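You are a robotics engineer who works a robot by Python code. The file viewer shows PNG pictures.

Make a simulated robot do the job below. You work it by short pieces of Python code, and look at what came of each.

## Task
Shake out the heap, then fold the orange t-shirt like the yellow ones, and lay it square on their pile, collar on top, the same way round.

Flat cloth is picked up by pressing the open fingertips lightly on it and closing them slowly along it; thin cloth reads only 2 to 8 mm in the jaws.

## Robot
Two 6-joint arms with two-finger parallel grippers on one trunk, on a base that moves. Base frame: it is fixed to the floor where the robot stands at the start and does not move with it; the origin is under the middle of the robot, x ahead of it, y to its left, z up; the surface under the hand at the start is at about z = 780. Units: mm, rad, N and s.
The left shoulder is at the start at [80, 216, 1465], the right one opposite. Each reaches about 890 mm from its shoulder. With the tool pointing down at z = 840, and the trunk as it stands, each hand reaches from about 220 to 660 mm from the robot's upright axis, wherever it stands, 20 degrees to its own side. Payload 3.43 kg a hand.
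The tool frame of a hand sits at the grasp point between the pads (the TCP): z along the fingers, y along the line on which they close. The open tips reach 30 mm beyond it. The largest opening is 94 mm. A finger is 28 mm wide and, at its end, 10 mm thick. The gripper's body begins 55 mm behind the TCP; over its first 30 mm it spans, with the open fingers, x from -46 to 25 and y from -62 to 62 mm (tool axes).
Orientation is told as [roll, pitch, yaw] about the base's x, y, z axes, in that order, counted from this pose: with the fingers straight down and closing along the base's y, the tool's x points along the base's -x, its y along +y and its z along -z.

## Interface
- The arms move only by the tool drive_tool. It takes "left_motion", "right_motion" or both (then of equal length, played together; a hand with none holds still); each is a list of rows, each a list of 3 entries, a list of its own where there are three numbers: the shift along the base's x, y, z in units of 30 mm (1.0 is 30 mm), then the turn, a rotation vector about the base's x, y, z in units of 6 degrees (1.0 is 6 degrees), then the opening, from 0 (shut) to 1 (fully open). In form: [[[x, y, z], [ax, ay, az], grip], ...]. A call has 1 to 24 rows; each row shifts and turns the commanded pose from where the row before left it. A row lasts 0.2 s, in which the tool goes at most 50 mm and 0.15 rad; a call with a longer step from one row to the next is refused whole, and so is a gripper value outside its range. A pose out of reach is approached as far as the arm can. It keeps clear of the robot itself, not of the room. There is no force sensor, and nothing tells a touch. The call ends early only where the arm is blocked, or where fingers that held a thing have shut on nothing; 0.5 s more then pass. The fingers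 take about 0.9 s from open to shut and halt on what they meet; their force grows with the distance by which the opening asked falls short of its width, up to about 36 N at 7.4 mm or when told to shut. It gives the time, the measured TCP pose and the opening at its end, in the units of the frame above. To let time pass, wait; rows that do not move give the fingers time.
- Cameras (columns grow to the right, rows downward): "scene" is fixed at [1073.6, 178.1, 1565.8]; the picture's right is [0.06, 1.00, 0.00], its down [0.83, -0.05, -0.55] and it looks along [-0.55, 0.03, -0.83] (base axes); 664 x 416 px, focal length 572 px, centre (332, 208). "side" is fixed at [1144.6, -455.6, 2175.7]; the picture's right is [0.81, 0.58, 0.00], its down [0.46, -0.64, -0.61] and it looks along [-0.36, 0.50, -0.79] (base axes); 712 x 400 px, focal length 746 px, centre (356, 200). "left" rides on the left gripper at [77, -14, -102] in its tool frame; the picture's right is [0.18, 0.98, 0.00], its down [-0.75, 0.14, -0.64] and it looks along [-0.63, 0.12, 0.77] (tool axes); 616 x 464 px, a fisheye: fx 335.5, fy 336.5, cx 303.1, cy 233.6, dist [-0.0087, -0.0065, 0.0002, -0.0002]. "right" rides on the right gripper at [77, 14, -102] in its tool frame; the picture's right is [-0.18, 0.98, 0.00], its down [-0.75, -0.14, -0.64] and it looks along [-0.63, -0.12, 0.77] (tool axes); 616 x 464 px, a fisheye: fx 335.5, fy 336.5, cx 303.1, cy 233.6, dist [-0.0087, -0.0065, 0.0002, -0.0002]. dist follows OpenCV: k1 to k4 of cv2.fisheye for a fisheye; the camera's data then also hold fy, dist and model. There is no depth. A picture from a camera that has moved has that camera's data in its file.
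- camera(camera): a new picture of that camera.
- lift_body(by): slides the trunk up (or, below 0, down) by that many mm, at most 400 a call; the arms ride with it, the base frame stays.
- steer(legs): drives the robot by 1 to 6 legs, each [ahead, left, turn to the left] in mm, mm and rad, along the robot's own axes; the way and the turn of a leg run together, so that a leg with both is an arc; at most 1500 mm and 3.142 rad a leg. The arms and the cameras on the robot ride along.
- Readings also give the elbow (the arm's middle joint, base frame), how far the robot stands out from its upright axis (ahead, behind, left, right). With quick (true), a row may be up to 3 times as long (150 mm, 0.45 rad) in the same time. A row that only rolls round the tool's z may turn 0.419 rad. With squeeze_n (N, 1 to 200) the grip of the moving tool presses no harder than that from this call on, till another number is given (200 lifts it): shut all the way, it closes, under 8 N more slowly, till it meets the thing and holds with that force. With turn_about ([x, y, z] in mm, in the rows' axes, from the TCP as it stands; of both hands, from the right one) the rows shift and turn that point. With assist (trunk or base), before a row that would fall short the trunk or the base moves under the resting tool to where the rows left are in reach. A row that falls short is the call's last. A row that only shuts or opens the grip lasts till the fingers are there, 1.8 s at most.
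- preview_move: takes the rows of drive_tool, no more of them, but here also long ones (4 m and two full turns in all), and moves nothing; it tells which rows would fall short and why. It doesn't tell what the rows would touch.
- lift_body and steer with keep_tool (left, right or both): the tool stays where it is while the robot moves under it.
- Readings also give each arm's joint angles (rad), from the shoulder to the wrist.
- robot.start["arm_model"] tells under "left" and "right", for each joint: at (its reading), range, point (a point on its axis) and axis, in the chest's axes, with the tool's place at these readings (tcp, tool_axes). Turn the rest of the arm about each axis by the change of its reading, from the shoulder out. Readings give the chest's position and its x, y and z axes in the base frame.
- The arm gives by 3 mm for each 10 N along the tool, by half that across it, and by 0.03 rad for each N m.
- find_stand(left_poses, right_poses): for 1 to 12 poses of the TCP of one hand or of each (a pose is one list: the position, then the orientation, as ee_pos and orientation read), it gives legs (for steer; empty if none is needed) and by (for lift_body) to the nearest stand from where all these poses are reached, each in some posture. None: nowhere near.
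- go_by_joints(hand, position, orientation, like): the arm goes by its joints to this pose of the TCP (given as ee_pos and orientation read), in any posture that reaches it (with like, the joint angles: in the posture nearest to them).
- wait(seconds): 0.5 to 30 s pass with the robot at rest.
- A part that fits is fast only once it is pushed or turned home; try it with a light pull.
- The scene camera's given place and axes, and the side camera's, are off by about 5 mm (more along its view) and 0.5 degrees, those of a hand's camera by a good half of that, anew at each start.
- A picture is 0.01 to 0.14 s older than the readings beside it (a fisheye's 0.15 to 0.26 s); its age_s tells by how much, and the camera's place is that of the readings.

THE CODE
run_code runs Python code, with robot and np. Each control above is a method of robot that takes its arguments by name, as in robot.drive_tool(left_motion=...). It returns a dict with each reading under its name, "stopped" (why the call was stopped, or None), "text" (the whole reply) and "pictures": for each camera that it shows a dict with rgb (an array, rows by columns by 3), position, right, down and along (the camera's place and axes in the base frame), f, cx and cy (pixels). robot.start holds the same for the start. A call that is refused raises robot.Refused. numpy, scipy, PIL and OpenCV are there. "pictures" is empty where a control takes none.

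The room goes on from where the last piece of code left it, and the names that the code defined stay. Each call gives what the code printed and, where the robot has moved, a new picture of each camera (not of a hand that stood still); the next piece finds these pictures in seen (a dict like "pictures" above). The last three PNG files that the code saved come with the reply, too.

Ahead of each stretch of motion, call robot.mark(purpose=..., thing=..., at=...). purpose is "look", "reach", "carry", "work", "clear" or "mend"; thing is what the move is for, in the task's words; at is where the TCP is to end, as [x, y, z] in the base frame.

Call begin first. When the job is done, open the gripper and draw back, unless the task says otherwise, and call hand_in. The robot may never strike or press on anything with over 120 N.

Request:
begin()

```text
The code runs in /workdir/runs/start0.
clock: 0.0
left_ee_pos: [442.2, 449.6, 991.9]
left_orientation: [0.0, 0.0, 0.0]
left_finger_gap: 94.0
left_joint angles: [0.574, 0.236, 0.0, 1.693, 0.0, -1.927, -0.574]
left_elbow: [181.0, 281.0, 1121.0]
right_ee_pos: [542.3, 17.9, 1061.6]
right_orientation: [-0.003, 0.0, 0.002]
right_finger_gap: 94.0
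right_joint angles: [-0.469, 0.524, 0.0, 1.473, -0.003, -1.997, 0.466]
right_elbow: [270.0, -119.0, 1170.0]
trunk travel left (down, up): [-796.0, 44.0]
robot x, y, heading: [0.0, 1.1, -0.001]
stands out: [600.0, 330.0, 510.0, 310.0]
chest position: [0.3, 0.2, 1464.7]
chest axes: [[1.0, 0.0, -0.0002], [0.0, 1.0, -0.0001], [0.0002, 0.0001, 1.0]]
at 0 s; pictures: scene, right, left, side
```

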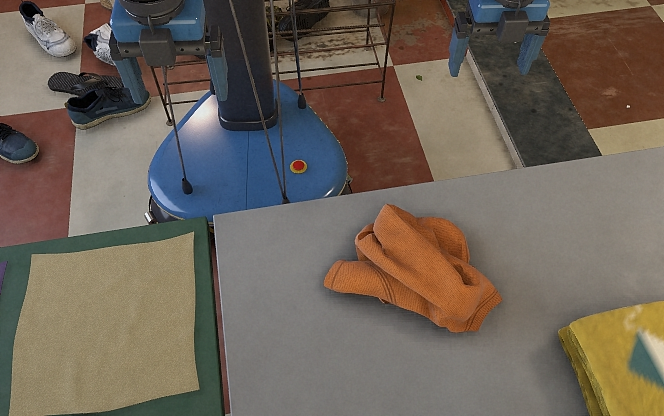

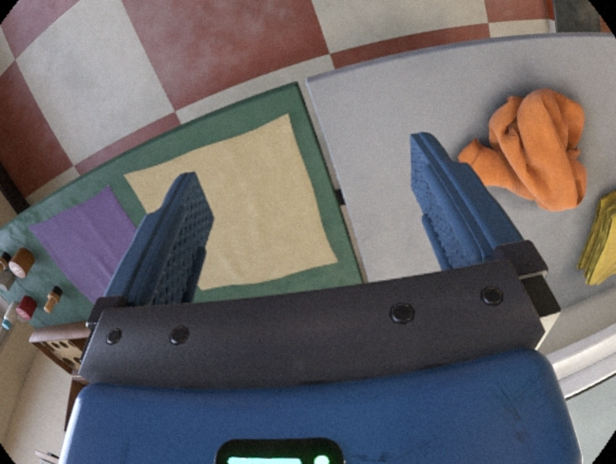

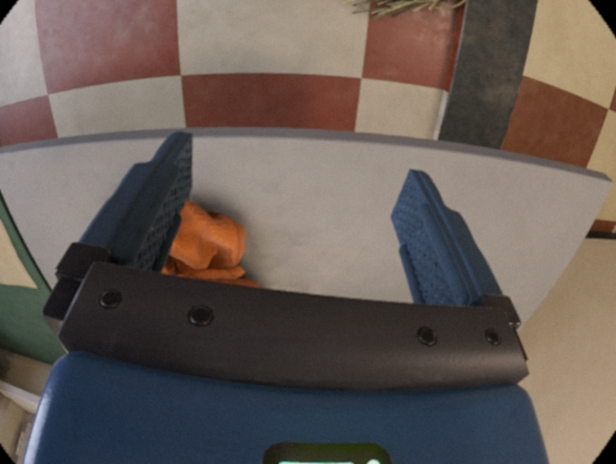

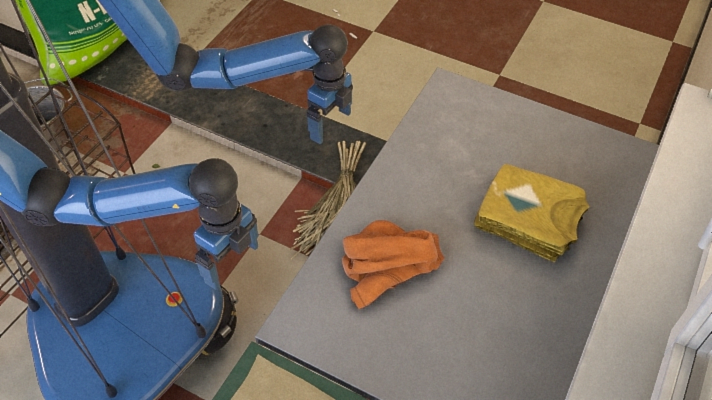

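```python
import numpy as np, cv2
from PIL import Image
S=robot.start
print(S.keys())
for k,v in S['pictures'].items():
    print(k,{a:(b if a!='rgb' else b.shape) for a,b in v.items()})
print(S['arm_model'])
def crop(p,box,sc,name):
    im=Image.fromarray(p['rgb']).crop(box); im=im.resize((int(im.width*sc),int(im.height*sc)),Image.BICUBIC); im.save(name)
P=S['pictures']
crop(P['side'],(440,140,620,290),6,'a.png')
crop(P['scene'],(300,180,664,416),3.5,'b.png')
crop(P['side'],(320,200,470,330),6,'c.png')
```

```text
dict_keys(['stopped', 'text', 'clock', 'left_ee_pos', 'left_orientation', 'left_finger_gap', 'left_joint angles', 'left_elbow', 'right_ee_pos', 'right_orientation', 'right_finger_gap', 'right_joint angles', 'right_elbow', 'trunk travel left (down, up)', 'robot x, y, heading', 'stands out', 'chest position', 'chest axes', 'pictures', 'arm_model'])
scene {'position': array([1073.6,  178.1, 1565.8]), 'right': array([0.0621, 0.9981, 0.    ]), 'down': array([ 0.8326, -0.0518, -0.5515]), 'along': array([-0.5504,  0.0342, -0.8342]), 'f': 571.5, 'cx': 332.0, 'cy': 208.0, 'age_s': 0.046, 'rgb': (416, 664, 3)}
right {'position': array([ 465. ,   33.3, 1162.1]), 'right': array([ 0.1826,  0.9832, -0.0041]), 'down': array([ 0.7534, -0.1372,  0.6431]), 'along': array([ 0.6316, -0.1206, -0.7658]), 'f': 335.5, 'cx': 303.1, 'cy': 233.6, 'fy': 336.5, 'dist': array([-0.0087, -0.0065,  0.0002, -0.0002]), 'model': 'fisheye', 'age_s': 0.221, 'rgb': (464, 616, 3)}
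left {'position': array([ 365.5,  435.5, 1093.7]), 'right': array([-1.846e-01,  9.828e-01, -1.000e-04]), 'down': array([0.7538, 0.1417, 0.6416]), 'along': array([ 0.6306,  0.1183, -0.767 ]), 'f': 335.5, 'cx': 303.1, 'cy': 233.6, 'fy': 336.5, 'dist': array([-0.0087, -0.0065,  0.0002, -0.0002]), 'model': 'fisheye', 'age_s': 0.248, 'rgb': (464, 616, 3)}
side {'position': array([1144.6, -455.6, 2175.7]), 'right': array([0.813 , 0.5822, 0.    ]), 'down': array([ 0.4605, -0.6431, -0.6118]), 'along': array([-0.3562,  0.4974, -0.791 ]), 'f': 746.4, 'cx': 356.0, 'cy': 200.0, 'age_s': 0.039, 'rgb': (400, 712, 3)}
{'left': {'at': [0.57352, 0.2351, 0.0, 1.69227, -0.00052, -1.92754, -0.57369], 'range': [[-1.8675, 1.8675], [-1.15192, 2.16421], [0.0, 0.0], [0.03491, 2.56563], [-2.86234, 2.86234], [-2.00713, 2.00713], [-3.00197, 3.00197]], 'point': [[79.6, 215.5, 102.1], [79.7, 215.5, 0.3], [101.0, 229.2, -105.5], [180.9, 280.9, -343.6], [271.7, 339.5, -342.7], [441.7, 449.3, -267.3], [441.7, 449.4, -337.3]], 'axis': [[-0.0002, -0.0001, 1.0], [0.5426, -0.84, 0.0], [0.0, 0.0, 0.0], [0.5426, -0.84, 0.0], [-0.7871, -0.5084, -0.3494], [0.5428, -0.8399, -0.0005], [0.0001, -0.0006, 1.0]], 'slides': [False, False, False, False, False, False, False], 'tcp': [441.7, 449.4, -472.3], 'tool_axes': [[-1.0, -0.0001, 0.0001], [-0.0001, 1.0, 0.0006], [-0.0001, 0.0006, -1.0]]}, 'right': {'at': [-0.46914, 0.52377, 0.0, 1.47271, -0.00349, -1.99753, 0.4667], 'range': [[-1.8675, 1.8675], [-1.15192, 2.16421], [0.0, 0.0], [0.03491, 2.56563], [-2.86234, 2.86234], [-2.00713, 2.00713], [-3.00197, 3.00197]], 'point': [[79.6, -215.8, 102.1], [79.7, -215.8, 0.2], [128.2, -191.2, -93.9], [270.0, -119.3, -295.1], [366.2, -70.5, -286.8], [541.6, 18.4, -197.6], [541.6, 18.1, -267.6]], 'axis': [[0.0002, 0.0001, -1.0], [0.4521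, -0.892, 0.0], [0.0, 0.0, 0.0], [0.4521, -0.892, 0.0], [0.8122, 0.4117, 0.4132], [0.4508, -0.8926, 0.0033], [0.0009, -0.0032, -1.0]], 'slides': [False, False, False, False, False, False, False], 'tcp': [541.8, 17.7, -402.5], 'tool_axes': [[-1.0, -0.001, -0.0009], [-0.001, 1.0, -0.0032], [0.0009, -0.0032, -1.0]]}}
at 0 s; pictures: a.png, b.png, c.png
```

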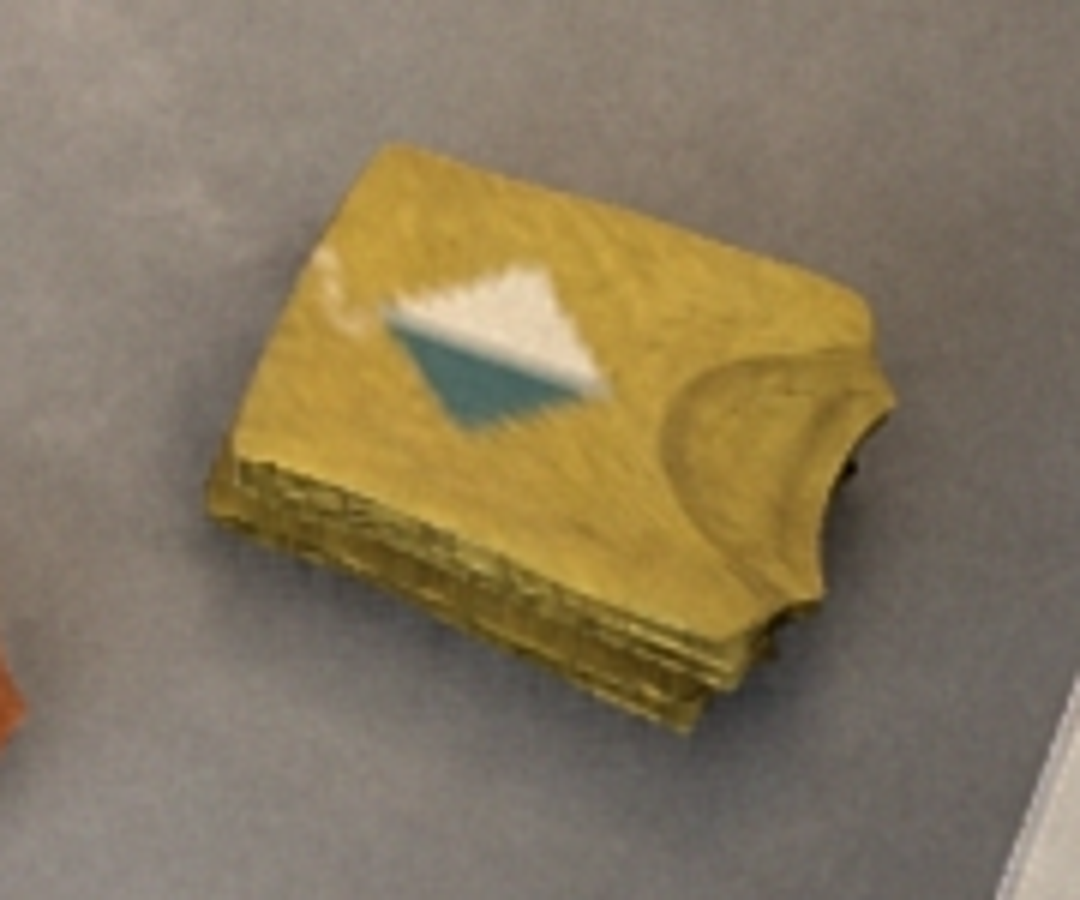

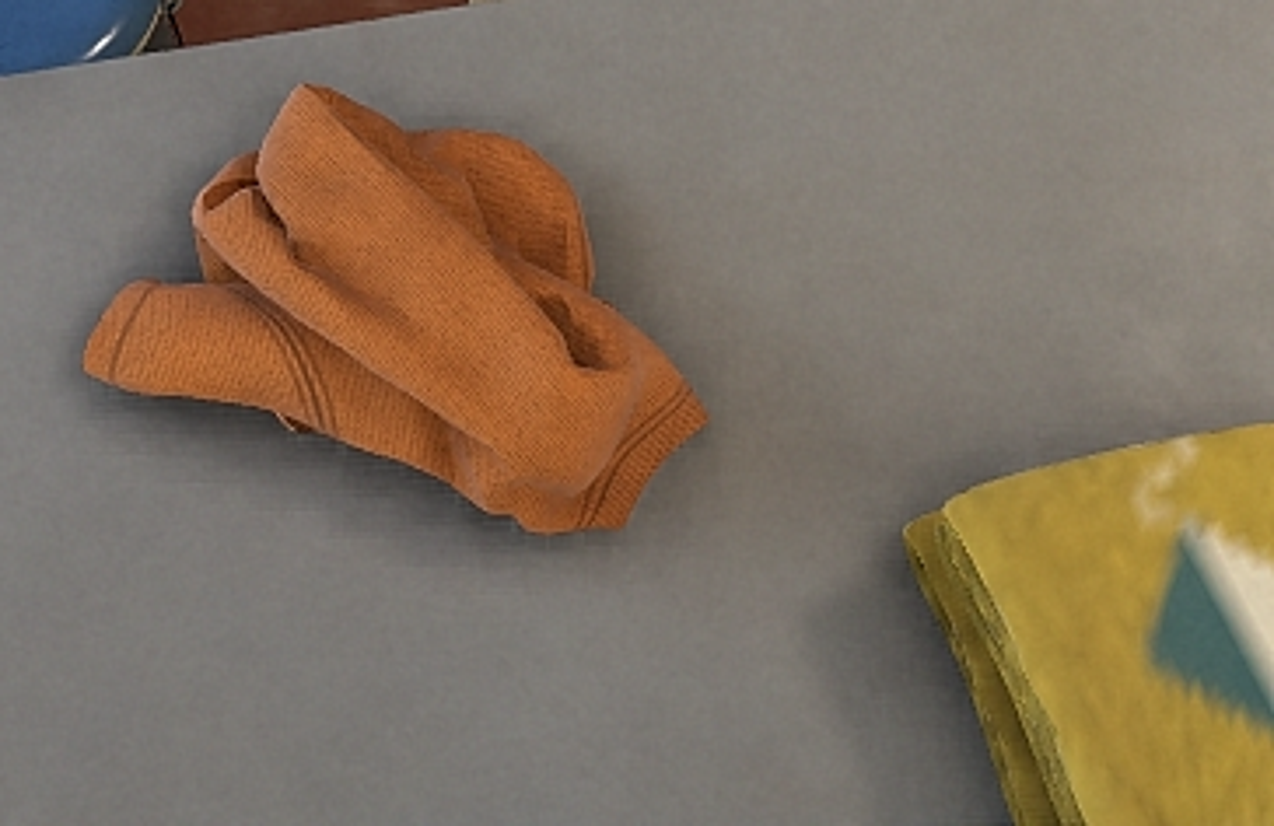

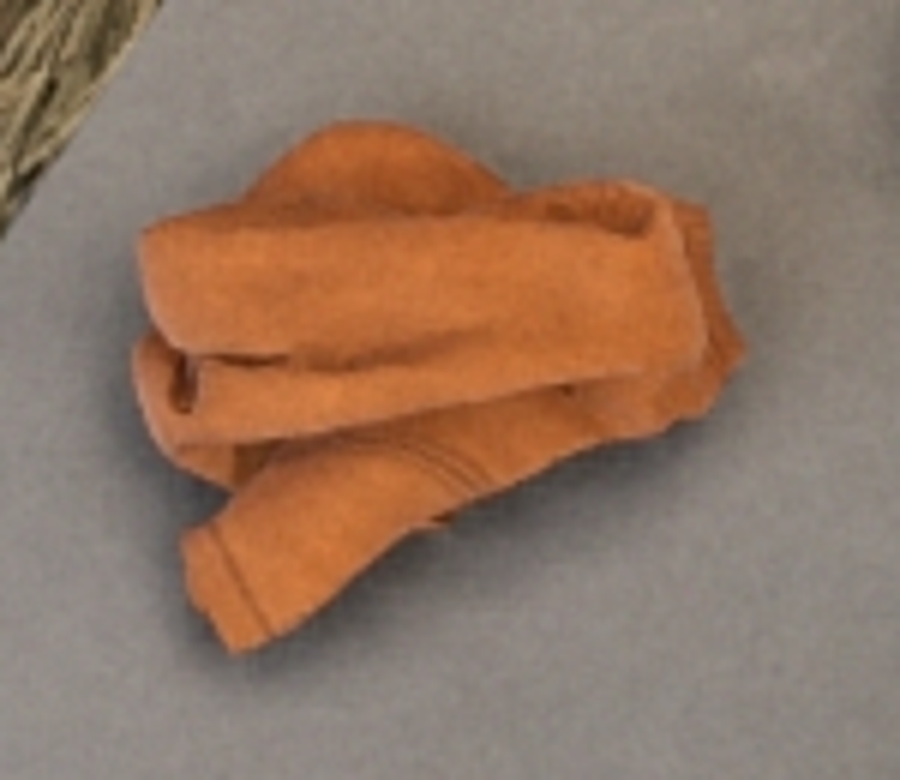

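```python
from PIL import ImageDraw
def proj(p,X):
    X=np.asarray(X,float); d=X-p['position']
    x=d@p['right']; y=d@p['down']; z=d@p['along']
    if p.get('model')=='fisheye':
        r=np.hypot(x,y); th=np.arctan2(r,z); k=p['dist']
        td=th*(1+k[0]*th**2+k[1]*th**4+k[2]*th**6+k[3]*th**8)
        s=td/np.maximum(r,1e-9)
        return np.stack([p['cx']+p['f']*x*s,p['cy']+p['fy']*y*s],-1)
    return np.stack([p['cx']+p['f']*x/z,p['cy']+p['f']*y/z],-1)
def ray(p,u,v):
    if p.get('model')=='fisheye':
        a=(u-p['cx'])/p['f']; b=(v-p['cy'])/p['fy']; td=np.hypot(a,b); th=td; k=p['dist']
        for i in range(20):
            th=td/(1+k[0]*th**2+k[1]*th**4+k[2]*th**6+k[3]*th**8)
        d=np.sin(th)*(a*p['right']+b*p['down'])/max(td,1e-9)+np.cos(th)*p['along']
    else:
        d=(u-p['cx'])/p['f']*p['right']+(v-p['cy'])/p['f']*p['down']+p['along']
    return d/np.linalg.norm(d)
def onz(p,u,v,z=780):
    d=ray(p,u,v); return p['position']+d*(z-p['position'][2])/d[2]
def tri(*obs):
    A=np.zeros((3,3));b=np.zeros(3)
    for p,u,v in obs:
        d=ray(p,u,v);M=np.eye(3)-np.outer(d,d);A+=M;b+=M@p['position']
    X=np.linalg.solve(A,b)
    res=[np.linalg.norm(np.cross(X-p['position'],ray(p,u,v))) for p,u,v in obs]
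    return X.round(1),np.round(res,1)
def ortho(p,z=780,xr=(200,1100),yr=(-150,1050),sc=1.0,name=None,grid=100):
    # picture: up = +x, left = +y  (robot's view)
    xs=np.arange(xr[1],xr[0],-1/sc); ys=np.arange(yr[1],yr[0],-1/sc)
    Y,X=np.meshgrid(ys,xs)
    uv=proj(p,np.stack([X,Y,np.full_like(X,z)],-1)).astype(np.float32)
    im=cv2.remap(p['rgb'],uv[...,0],uv[...,1],cv2.INTER_CUBIC)
    I=Image.fromarray(im); D=ImageDraw.Draw(I,'RGBA')
    if grid:
        for x in range(int(np.ceil(xr[0]/grid))*grid,xr[1]+1,grid):
            D.line([(0,(xr[1]-x)*sc),(I.width,(xr[1]-x)*sc)],fill=(0,255,255,70)); D.text((2,(xr[1]-x)*sc),str(x),fill=(255,255,255,255))
        for y in range(int(np.ceil(yr[0]/grid))*grid,yr[1]+1,grid):
            D.line([((yr[1]-y)*sc,0),((yr[1]-y)*sc,I.height)],fill=(0,255,255,70)); D.text(((yr[1]-y)*sc+2,2),str(y),fill=(255,255,255,255))
    if name: I.save(name)
    return I
ortho(P['side'],name='a.png'); ortho(P['scene'],name='b.png'); ortho(P['right'],name='c.png')
print('table corner',tri((P['scene'],214,215),(P['side'],256,338),(P['right'],307,78)))
print('pile corner',tri((P['scene'],300+945/3.5,180+505/3.5),(P['side'],440+235/6,140+445/6)))
print('diamond tip',tri((P['scene'],300+1188/3.5,180+524/3.5),(P['side'],440+385/6,140+312/6)))
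print('diamond side',tri((P['scene'],300+1148/3.5,180+658/3.5),(P['side'],440+468/6,140+432/6)))
print('pile bottom corner',tri((P['scene'],300+903/3.5,180+533/3.5),(P['side'],440+207/6,140+503/6)))
print('sleeve tip',tri((P['scene'],300+83/3.5,180+370/3.5),(P['side'],320+232/6,200+655/6)))
print('sleeve tip2',tri((P['scene'],300+135/3.5,180+283/3.5),(P['side'],320+182/6,200+540/6)))
print('top',tri((P['scene'],300+302/3.5,180+85/3.5),(P['side'],320+140/6,200+238/6)))
print('collar1',tri((P['scene'],300+708/3.5,180+420/3.5),(P['side'],320+708/6,200+210/6)))
print('collar2',tri((P['scene'],300+627/3.5,180+527/3.5),(P['side'],320+745/6,200+352/6)))
```

```text
table corner (array([555. ,  15.3, 773.5]), array([2.1, 4.6, 4.3]))
pile corner (array([784.9, 532.5, 807.5]), array([4.2, 4.2]))
diamond tip (array([795. , 635.1, 792.6]), array([2.8, 2.8]))
diamond side (array([852.5, 591. , 807.5]), array([2.4, 2.4]))
pile bottom corner (array([780.6, 529.5, 768.7]), array([5., 5.]))
sleeve tip (array([690.4, 189.5, 773.2]), array([1.3, 1.3]))
sleeve tip2 (array([650.2, 215.3, 776.9]), array([2., 2.]))
top (array([571.8, 296.3, 808.9]), array([0.7, 0.7]))
collar1 (array([721.9, 463.1, 755.6]), array([2.4, 2.4]))
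collar2 (array([766.6, 418.8, 750.7]), array([2.4, 2.4]))
at 0 s; pictures: a.png, b.png, c.png
```

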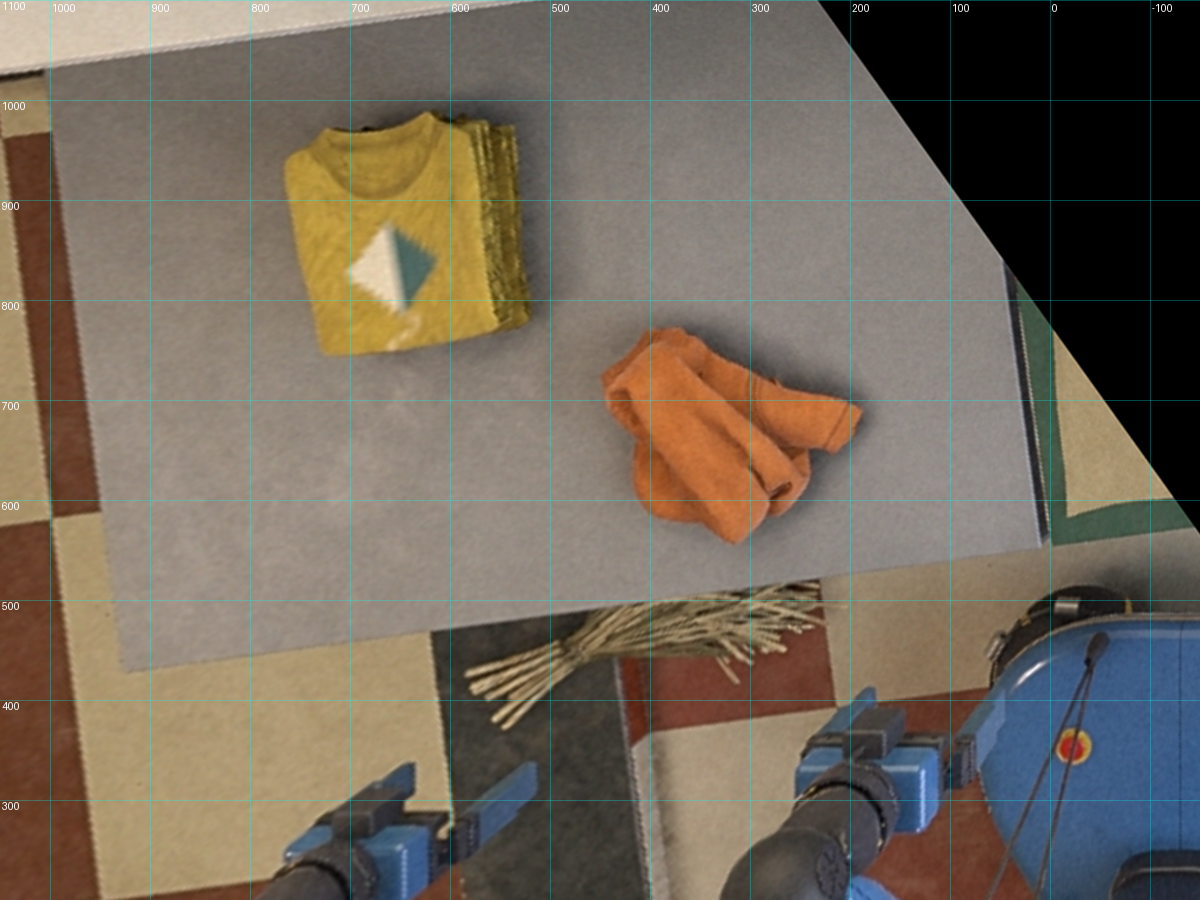

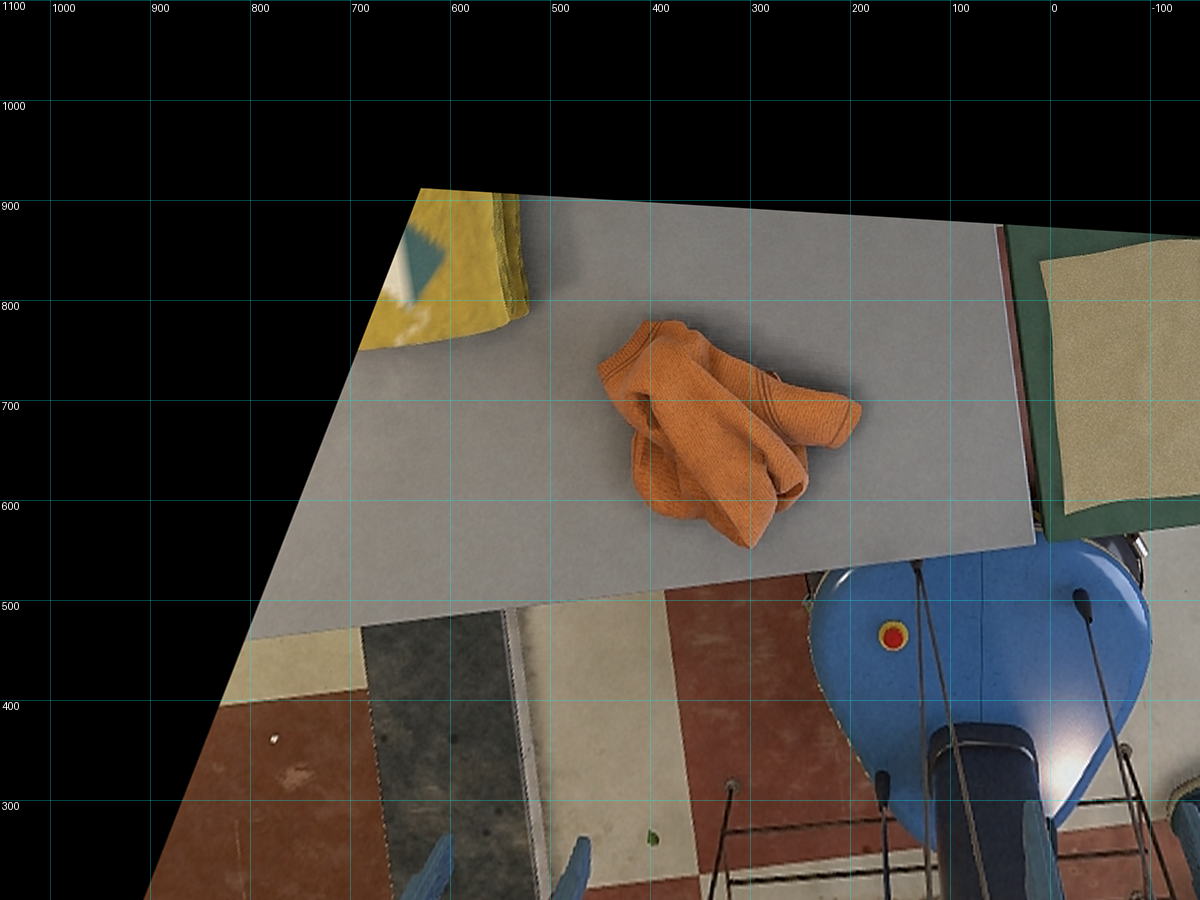

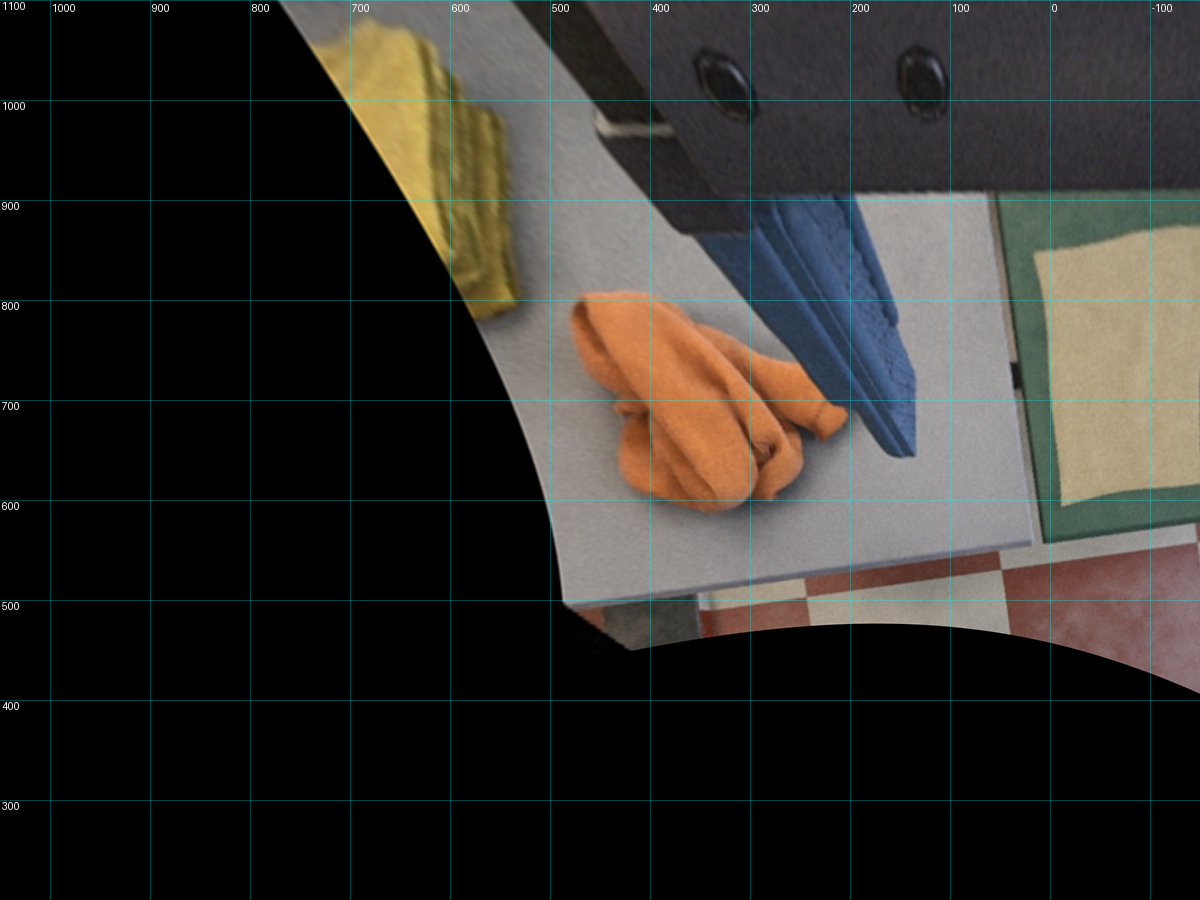

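```python
ortho(P['side'],z=0,xr=(-500,900),yr=(-500,1300),sc=0.65,name='a.png'); ortho(P['scene'],z=0,xr=(-500,900),yr=(-500,1300),sc=0.65,name='b.png'); ortho(P['left'],z=0,xr=(-500,900),yr=(-500,1300),sc=0.65,name='c.png')
```

```text
at 0 s; pictures: a.png, b.png, c.png
```

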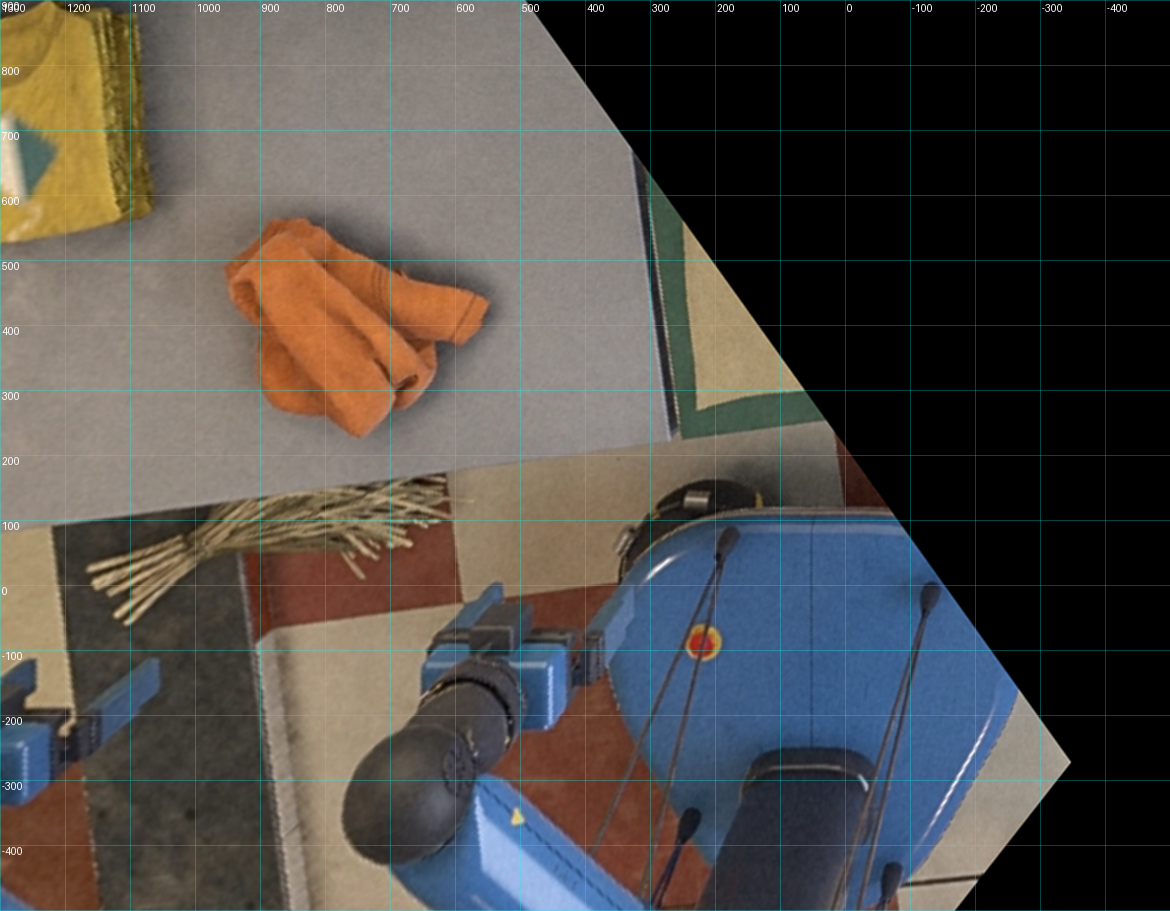

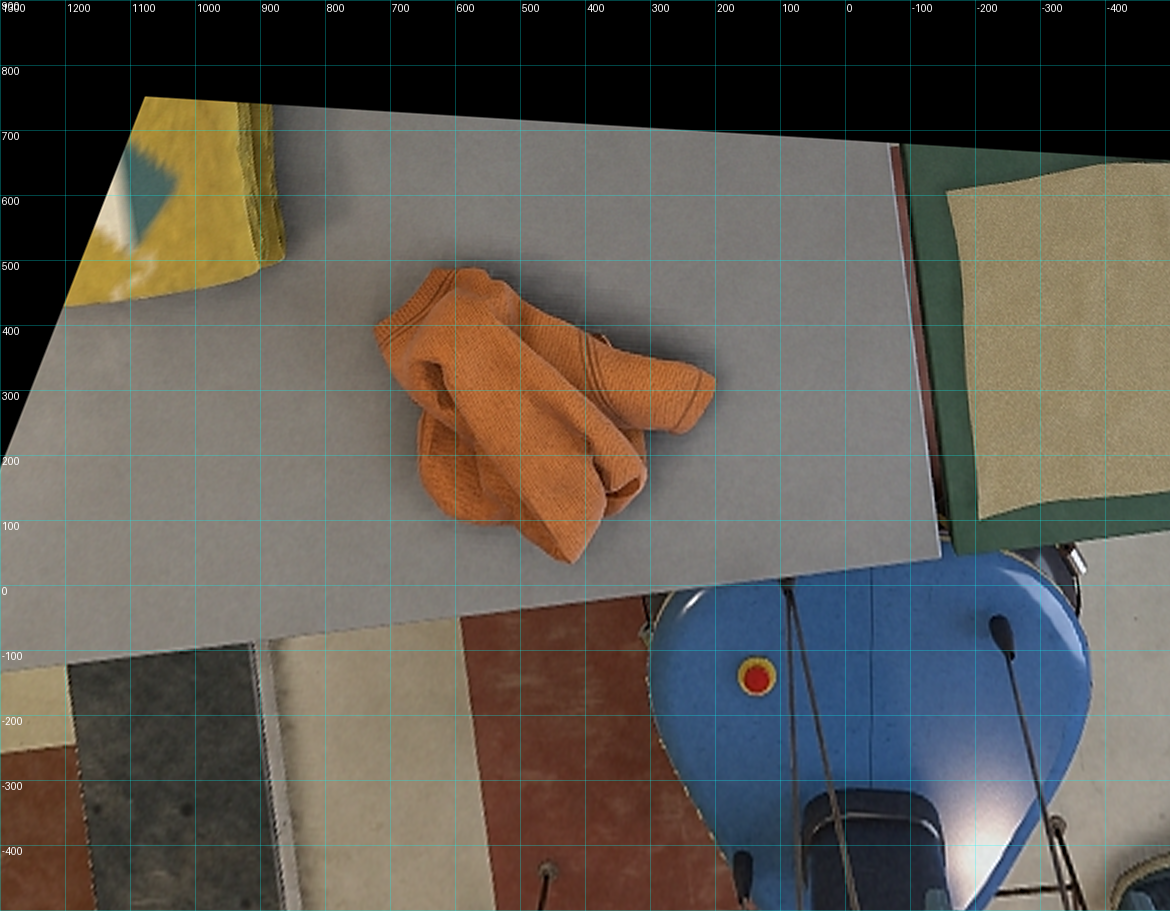

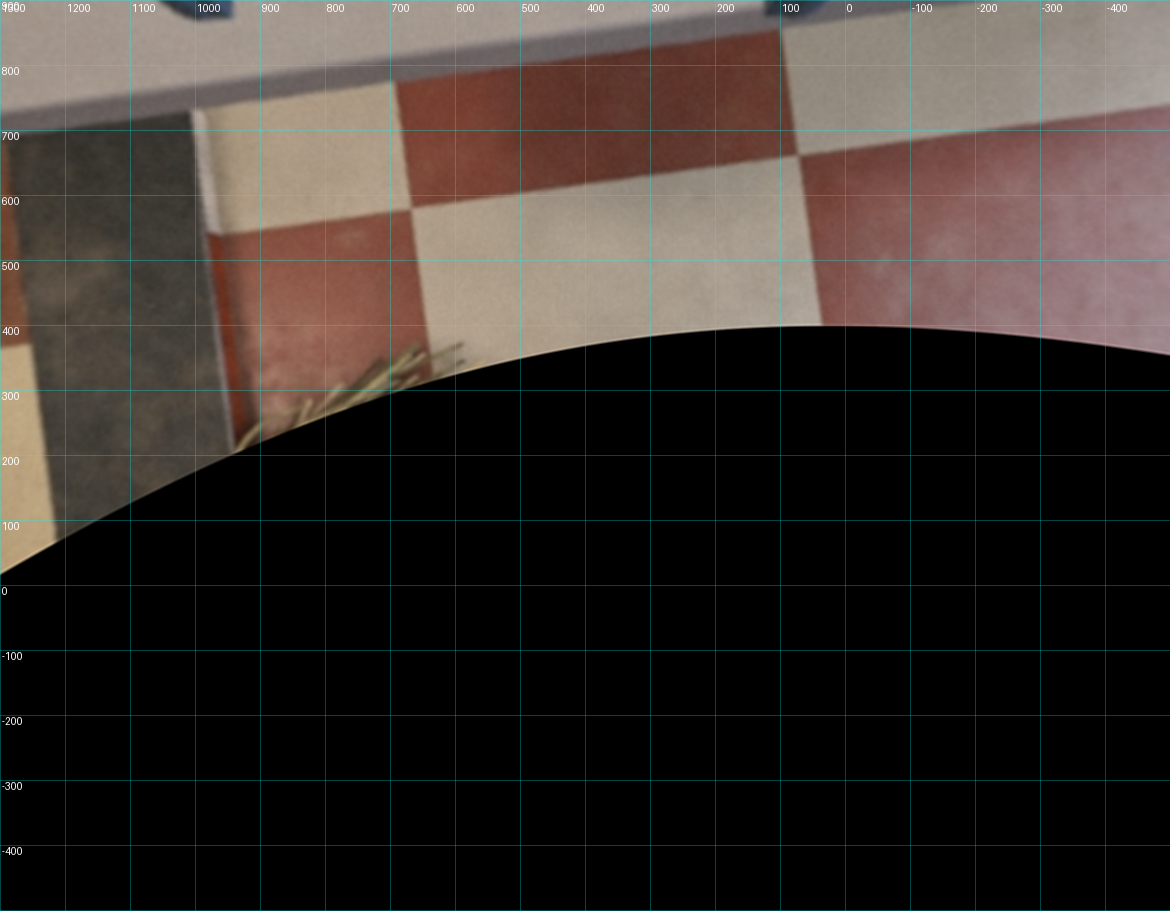

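```python
crop(P['side'],(0,0,400,400),3,'a.png')
crop(P['scene'],(100,0,664,240),2.4,'b.png')
crop(P['right'],(430,60,616,310),5,'c.png')
```

```text
at 0 s; pictures: a.png, b.png, c.png
```

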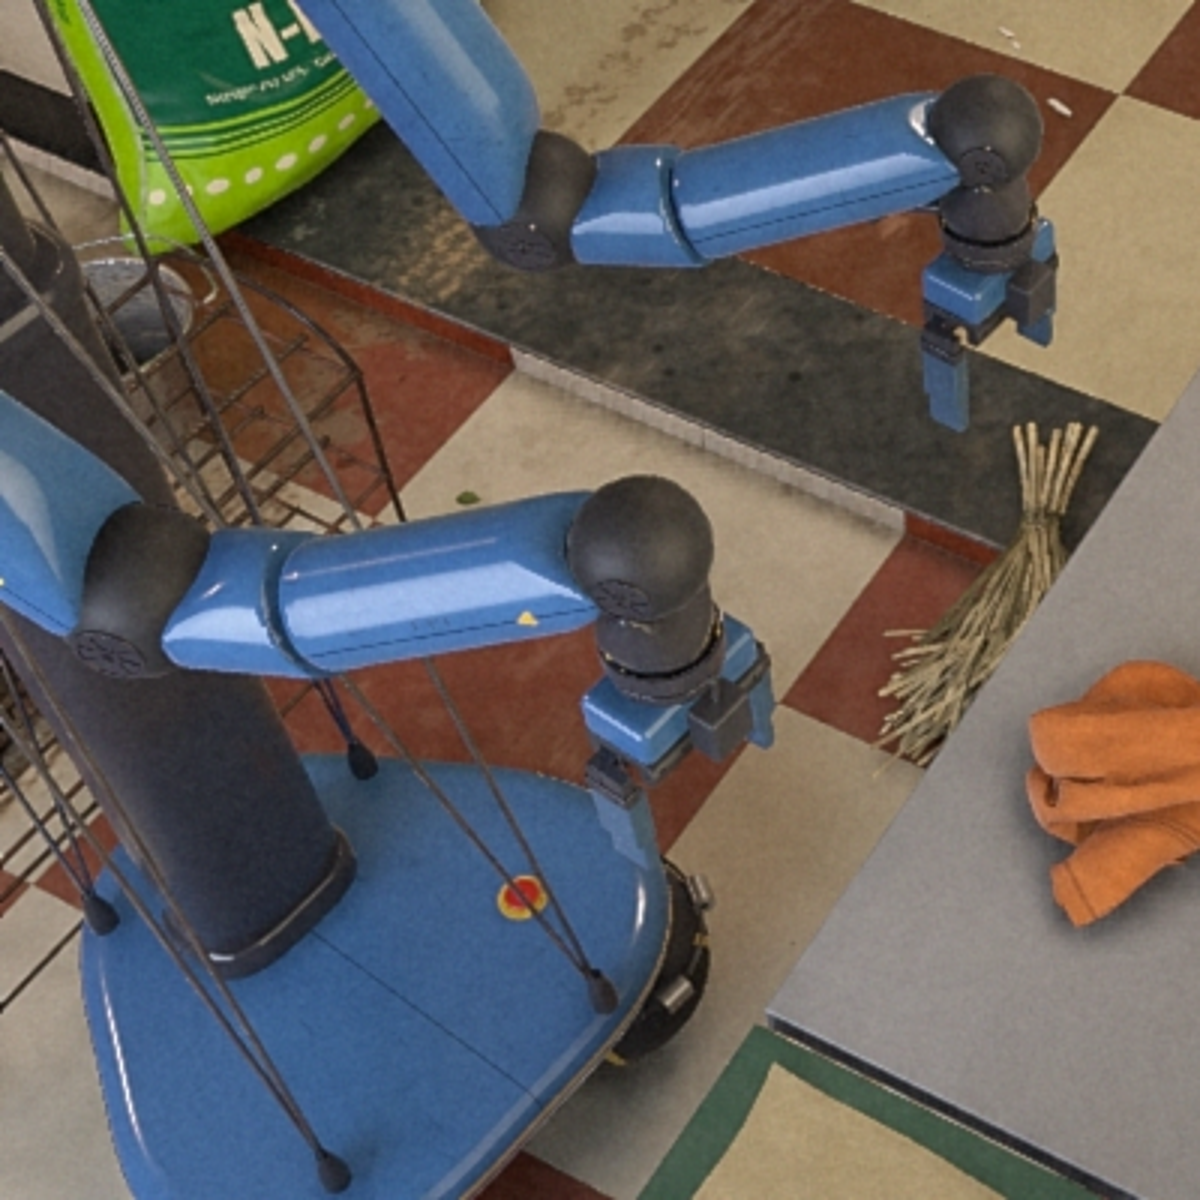

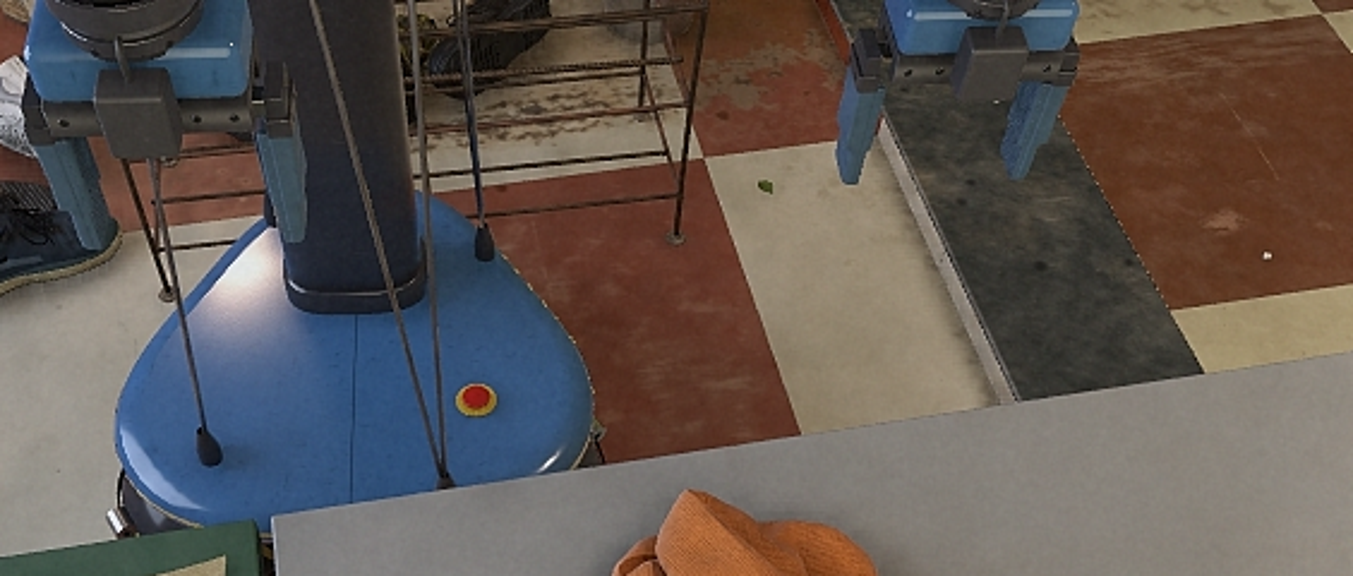

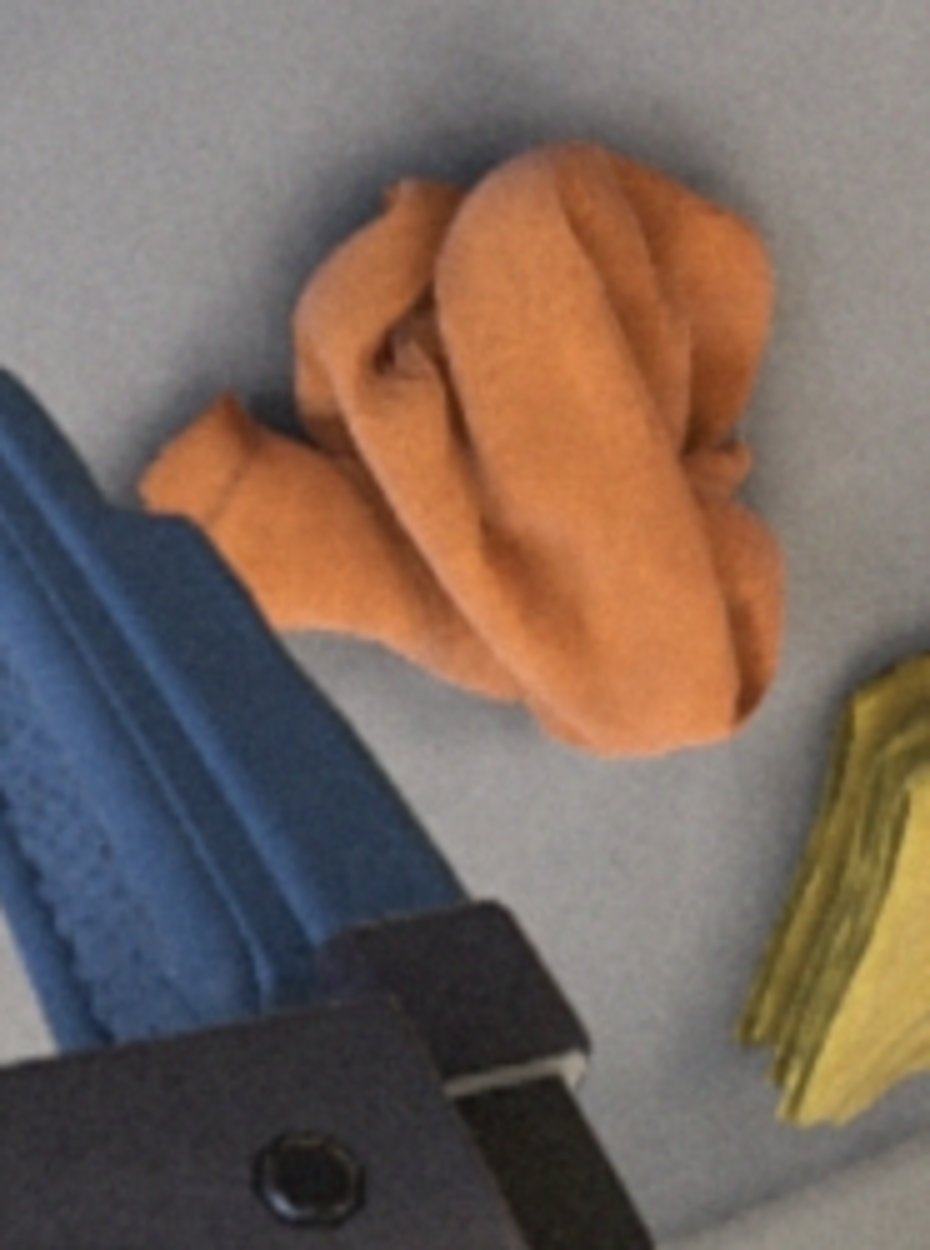

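```python
sc_=lambda x,y:(P['scene'],100+x/2.4,y/2.4)
sd_=lambda x,y:(P['side'],x/3,y/3)
print('button',tri(sc_(477,398),sd_(524,895)))
print('rod foot FL',tri(sc_(444,480),sd_(603,1000)))
print('rod foot FR',tri(sc_(210,455),sd_(335,1180)))
print('rod foot BL',tri(sc_(485,252),sd_(365,770)))
for q in [(700,890),(680,995),(708,960),(620,1062),(660,860)]:
    print('wheel',onz(*sd_(*q),z=100).round(), onz(*sd_(*q),z=50).round())
for q in [(880,745),(878,695),(885,635),(920,765)]:
    print('broom',onz(*sd_(*q),z=10).round())
for q in [(465,5),(355,10),(390,12),(440,10)]:
    print('broomL',onz(P['left'],*q,z=10).round())
# rod: intersect planes
def plane(a,b):
    n=np.cross(ray(*a),ray(*b)); n/=np.linalg.norm(n); return n,n@a[0]['position']
def line_at(p1,p2,z):
    A=np.array([p1[0],p2[0],[0,0,1]]);return np.linalg.solve(A,[p1[1],p2[1],z]).round()
for s1 in [((444,480),(312,0)),((444,480),(412,0))]:
  for s2 in [((603,1000),(345,680)),((603,1000),(430,660))]:
    print([line_at(plane(sc_(*s1[0]),sc_(*s1[1])),plane(sd_(*s2[0]),sd_(*s2[1])),z) for z in (250,780,1100)])
print(robot.find_stand(left_poses=[[750,330,810,0,0,0],[950,700,860,0,0,0]],right_poses=[[650,200,810,0,0,0],[960,560,860,0,0,0]]))
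```

```text
button (array([ 54. , 144.4, 249.7]), array([1.1, 1.1]))
rod foot FL (array([202.5, 100.8, 280.5]), array([10., 10.]))
rod foot FR (array([ 123.5, -170.5,  253.5]), array([2.6, 2.6]))
rod foot BL (array([-190.3,  160.6,  241.7]), array([3.5, 3.5]))
wheel [119. 304. 100.] [ 94. 322.  50.]
wheel [184. 198. 100.] [161. 214.  50.]
wheel [181. 246. 100.] [158. 262.  50.]
wheel [185. 106. 100.] [162. 120.  50.]
wheel [ 59. 307. 100.] [ 33. 325.  50.]
broom [116. 605.  10.]
broom [ 69. 660.  10.]
broom [ 21. 734.  10.]
broom [171. 610.  10.]
broomL [224. 937.  10.]
broomL [361. 595.  10.]
broomL [338. 702.  10.]
broomL [276. 858.  10.]
[array([187., 106., 250.]), array([ 90.,  41., 780.]), array([  31.,    2., 1100.])]
[array([191., 107., 250.]), array([202.,  64., 780.]), array([ 209.,   39., 1100.])]
[array([197., 104., 250.]), array([-172.,  106.,  780.]), array([-396.,  108., 1100.])]
[array([197., 104., 250.]), array([ 86., 116., 780.]), array([  19.,  124., 1100.])]
{'stopped': None, 'text': 'legs: None\nby: None', 'legs': None, 'by': None, 'pictures': {}}
at 0 s; pictures: scene, side
```

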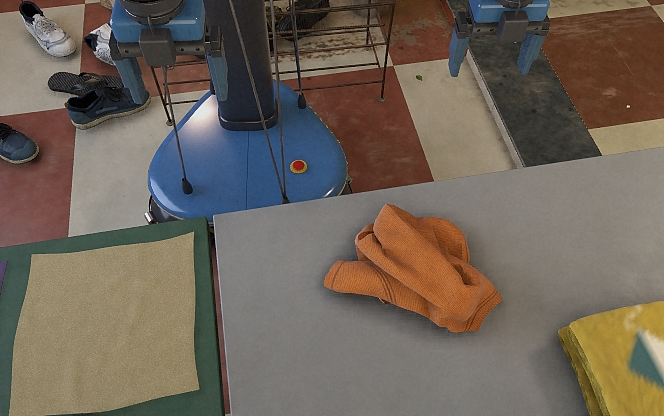

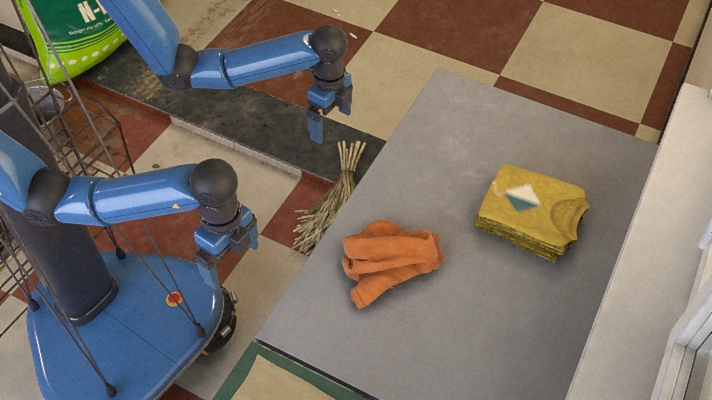

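```python
from scipy.spatial.transform import Rotation as Rot, Slerp
from scipy.optimize import least_squares
AM=S['arm_model']; R0=np.diag([-1.,1,-1])
TH=np.radians(7.8); RT=Rot.from_euler('z',TH).as_matrix()
def B(u,v,z): return RT@np.array([u,v,z],float)      # table frame -> base
def T(X): return RT.T@np.asarray(X,float)
def Rrpy(o): return Rot.from_euler('xyz',o).as_matrix()@R0
def rpy(R): return Rot.from_matrix(R@R0.T).as_euler('xyz')
def tool(yaw=0,tilt=0,az=0):
    # table frame, degrees: spin about vertical by yaw, then lean the fingers by tilt towards azimuth az
    a=np.radians(az); ax=np.array([np.sin(a),-np.cos(a),0])
    return RT@Rot.from_rotvec(ax*np.radians(tilt)).as_matrix()@Rot.from_euler('z',np.radians(yaw)).as_matrix()@R0
def fk(h,q):
    m=AM[h]; R=np.eye(3); t=np.zeros(3); pts=[]
    for i in range(7):
        a=np.array(m['axis'][i]); p=np.array(m['point'][i]); pts.append(R@p+t)
        if i==2: continue
        Ri=Rot.from_rotvec(a/np.linalg.norm(a)*(q[i]-m['at'][i])).as_matrix()
        t=R@(p-Ri@p)+t; R=R@Ri
    return R@np.array(m['tcp'])+t, R@np.array(m['tool_axes']).T, np.array(pts)
IDX=[0,1,3,4,5,6]
def ik(h,X,R,stand,q0=None):
    # stand=(x,y,heading,chest z)
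    Rb=Rot.from_euler('z',stand[2]).as_matrix(); c=np.array([stand[0],stand[1],stand[3]])
    Xc=Rb.T@(X-c); Rc=Rb.T@R
    rg=np.array(AM[h]['range'])[IDX]
    q=np.array(AM[h]['at'] if q0 is None else q0,float)
    def f(x):
        q[IDX]=x; p,Rr,_=fk(h,q)
        return np.r_[p-Xc,200*Rot.from_matrix(Rr@Rc.T).as_rotvec()]
    r=least_squares(f,np.clip(q[IDX],rg[:,0]+1e-3,rg[:,1]-1e-3),bounds=(rg[:,0],rg[:,1]),max_nfev=40)
    q[IDX]=r.x; pts=fk(h,q)[2]@Rb.T+c
    return q.copy(),np.linalg.norm(r.fun),pts
def stand_at(u,v,hd=0,z=1465): 
    X=B(u,v,0); return (X[0],X[1],TH+np.radians(hd),z)
for cz in (1465,1350,1270):
    st=stand_at(340,190,0,cz); print('chest',cz)
    for h,p,R in [('left',(600,300,810),tool()),('left',(600,230,810),tool()),('left',(755,190,810),tool()),('right',(1000,380,810),tool()),('right',(1000,380,810),tool(30,25,30)),('right',(1000,100,810),tool()),('left',(750,320,1280),tool(0,70,0)),('left',(750,320,1350),tool(0,90,0))]:
        q,e,pts=ik(h,B(*p),R,st); print(h,p,round(e,1),q.round(2),'elbow',T(pts[3]).round())
```

```text
chest 1465
left (600, 300, 810) 0.0 [-0.53 -0.37  0.    1.74  0.   -1.37  0.53] elbow [ 337.  454. 1114.]
left (600, 230, 810) 0.0 [-0.77 -0.25  0.    1.65  0.   -1.4   0.77] elbow [ 380.  444. 1105.]
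left (755, 190, 810) 0.0 [-0.57  0.16  0.    1.21  0.   -1.37  0.57] elbow [ 499.  355. 1113.]
right (1000, 380, 810) 125.1 [-0.61  0.85  0.    0.22  0.   -0.74  0.61] elbow [ 662.  144. 1253.]
right (1000, 380, 810) 88.4 [-0.62  0.79  0.    0.22 -0.07 -0.44  0.14] elbow [ 651.  139. 1236.]
right (1000, 100, 810) 48.7 [-0.21  0.79  0.    0.22 -0.   -0.87  0.21] elbow [ 698.   34. 1238.]
left (750, 320, 1280) 57.3 [-0.71 -0.21  0.    2.57 -0.87 -1.29  0.55] elbow [ 390.  431. 1103.]
left (750, 320, 1350) 58.2 [-0.7  -0.27  0.    2.57 -1.15 -0.92  0.77] elbow [ 374.  444. 1106.]
chest 1350
left (600, 300, 810) 0.0 [-0.53 -0.41  0.    2.13  0.   -1.72  0.53] elbow [ 324.  461. 1003.]
left (600, 230, 810) 0.0 [-0.77 -0.29  0.    2.05  0.   -1.76  0.77] elbow [371. 452. 992.]
left (755, 190, 810) 0.0 [-0.57  0.12  0.    1.63  0.   -1.75  0.57] elbow [487. 363. 995.]
right (1000, 380, 810) 75.5 [-0.61  0.99  0.    0.22  0.   -0.98  0.61] elbow [ 685.  160. 1183.]
right (1000, 380, 810) 27.7 [-0.62  0.94  0.    0.22 -0.06 -0.66  0.13] elbow [ 675.  157. 1165.]
right (1000, 100, 810) 0.0 [-0.21  0.88  0.    0.38 -0.   -1.26  0.21] elbow [ 716.   38. 1148.]
left (750, 320, 1280) 82.9 [-0.73  0.54  0.    2.57 -1.   -2.01 -0.08] elbow [ 583.  260. 1059.]
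left (750, 320, 1350) 91.4 [-0.83  0.45  0.    2.57 -1.15 -1.52  0.12] elbow [ 548.  265. 1039.]
chest 1270
left (600, 300, 810) 0.0 [-0.53 -0.37  0.    2.36  0.   -1.99  0.53] elbow [337. 454. 919.]
left (600, 230, 810) 2.5 [-0.77 -0.25  0.    2.27  0.   -2.01  0.77] elbow [382. 443. 910.]
left (755, 190, 810) 0.0 [-0.57  0.16  0.    1.84  0.   -1.99  0.57] elbow [499. 355. 918.]
right (1000, 380, 810) 50.4 [-0.61  1.1   0.    0.22  0.   -1.15  0.61] elbow [ 699.  169. 1140.]
right (1000, 380, 810) 0.0 [-0.62  0.95  0.    0.44 -0.05 -0.96  0.12] elbow [ 677.  158. 1089.]
right (1000, 100, 810) 0.0 [-0.21  0.75  0.    0.89  0.   -1.64  0.21] elbow [ 688.   32. 1031.]
left (750, 320, 1280) 74.9 [-0.78  0.79  0.    2.57 -1.14 -2.01 -0.3 ] elbow [ 620.  206. 1041.]
left (750, 320, 1350) 73.9 [-0.75  1.02  0.    2.57 -1.05 -1.99 -0.4 ] elbow [ 659.  182. 1111.]
at 0 s; pictures: none, as the robot has not moved
```

```python
st=stand_at(0,0,0,1465)
for tilt in (0,25,45,70,90):
    print('tilt',tilt)
    for dz in (-660,-560,-460,-360,-260,-160,-60):
        ok=[u for u in range(200,980,40) if ik('left',B(u,130,1465+dz),tool(0,tilt,0),st)[1]<1]
        print('   z',1465+dz,(ok[0],ok[-1]) if ok else None)
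```

```text
tilt 0
   z 805 (200, 560)
   z 905 (200, 640)
   z 1005 (200, 680)
   z 1105 (640, 720)
   z 1205 (720, 720)
   z 1305 None
   z 1405 None
tilt 25
   z 805 (200, 640)
   z 905 (200, 720)
   z 1005 (200, 760)
   z 1105 (360, 800)
   z 1205 (640, 840)
   z 1305 (720, 840)
   z 1405 (760, 800)
tilt 45
   z 805 (200, 640)
   z 905 (200, 760)
   z 1005 (200, 800)
   z 1105 (360, 840)
   z 1205 (480, 880)
   z 1305 (600, 880)
   z 1405 (680, 880)
tilt 70
   z 805 (200, 600)
   z 905 (200, 720)
   z 1005 (280, 800)
   z 1105 (280, 880)
   z 1205 (440, 920)
   z 1305 (520, 920)
   z 1405 (560, 920)
tilt 90
   z 805 (240, 440)
   z 905 (200, 640)
   z 1005 (200, 760)
   z 1105 (280, 840)
   z 1205 (320, 880)
   z 1305 (480, 920)
   z 1405 (560, 960)
at 0 s; pictures: none, as the robot has not moved
```

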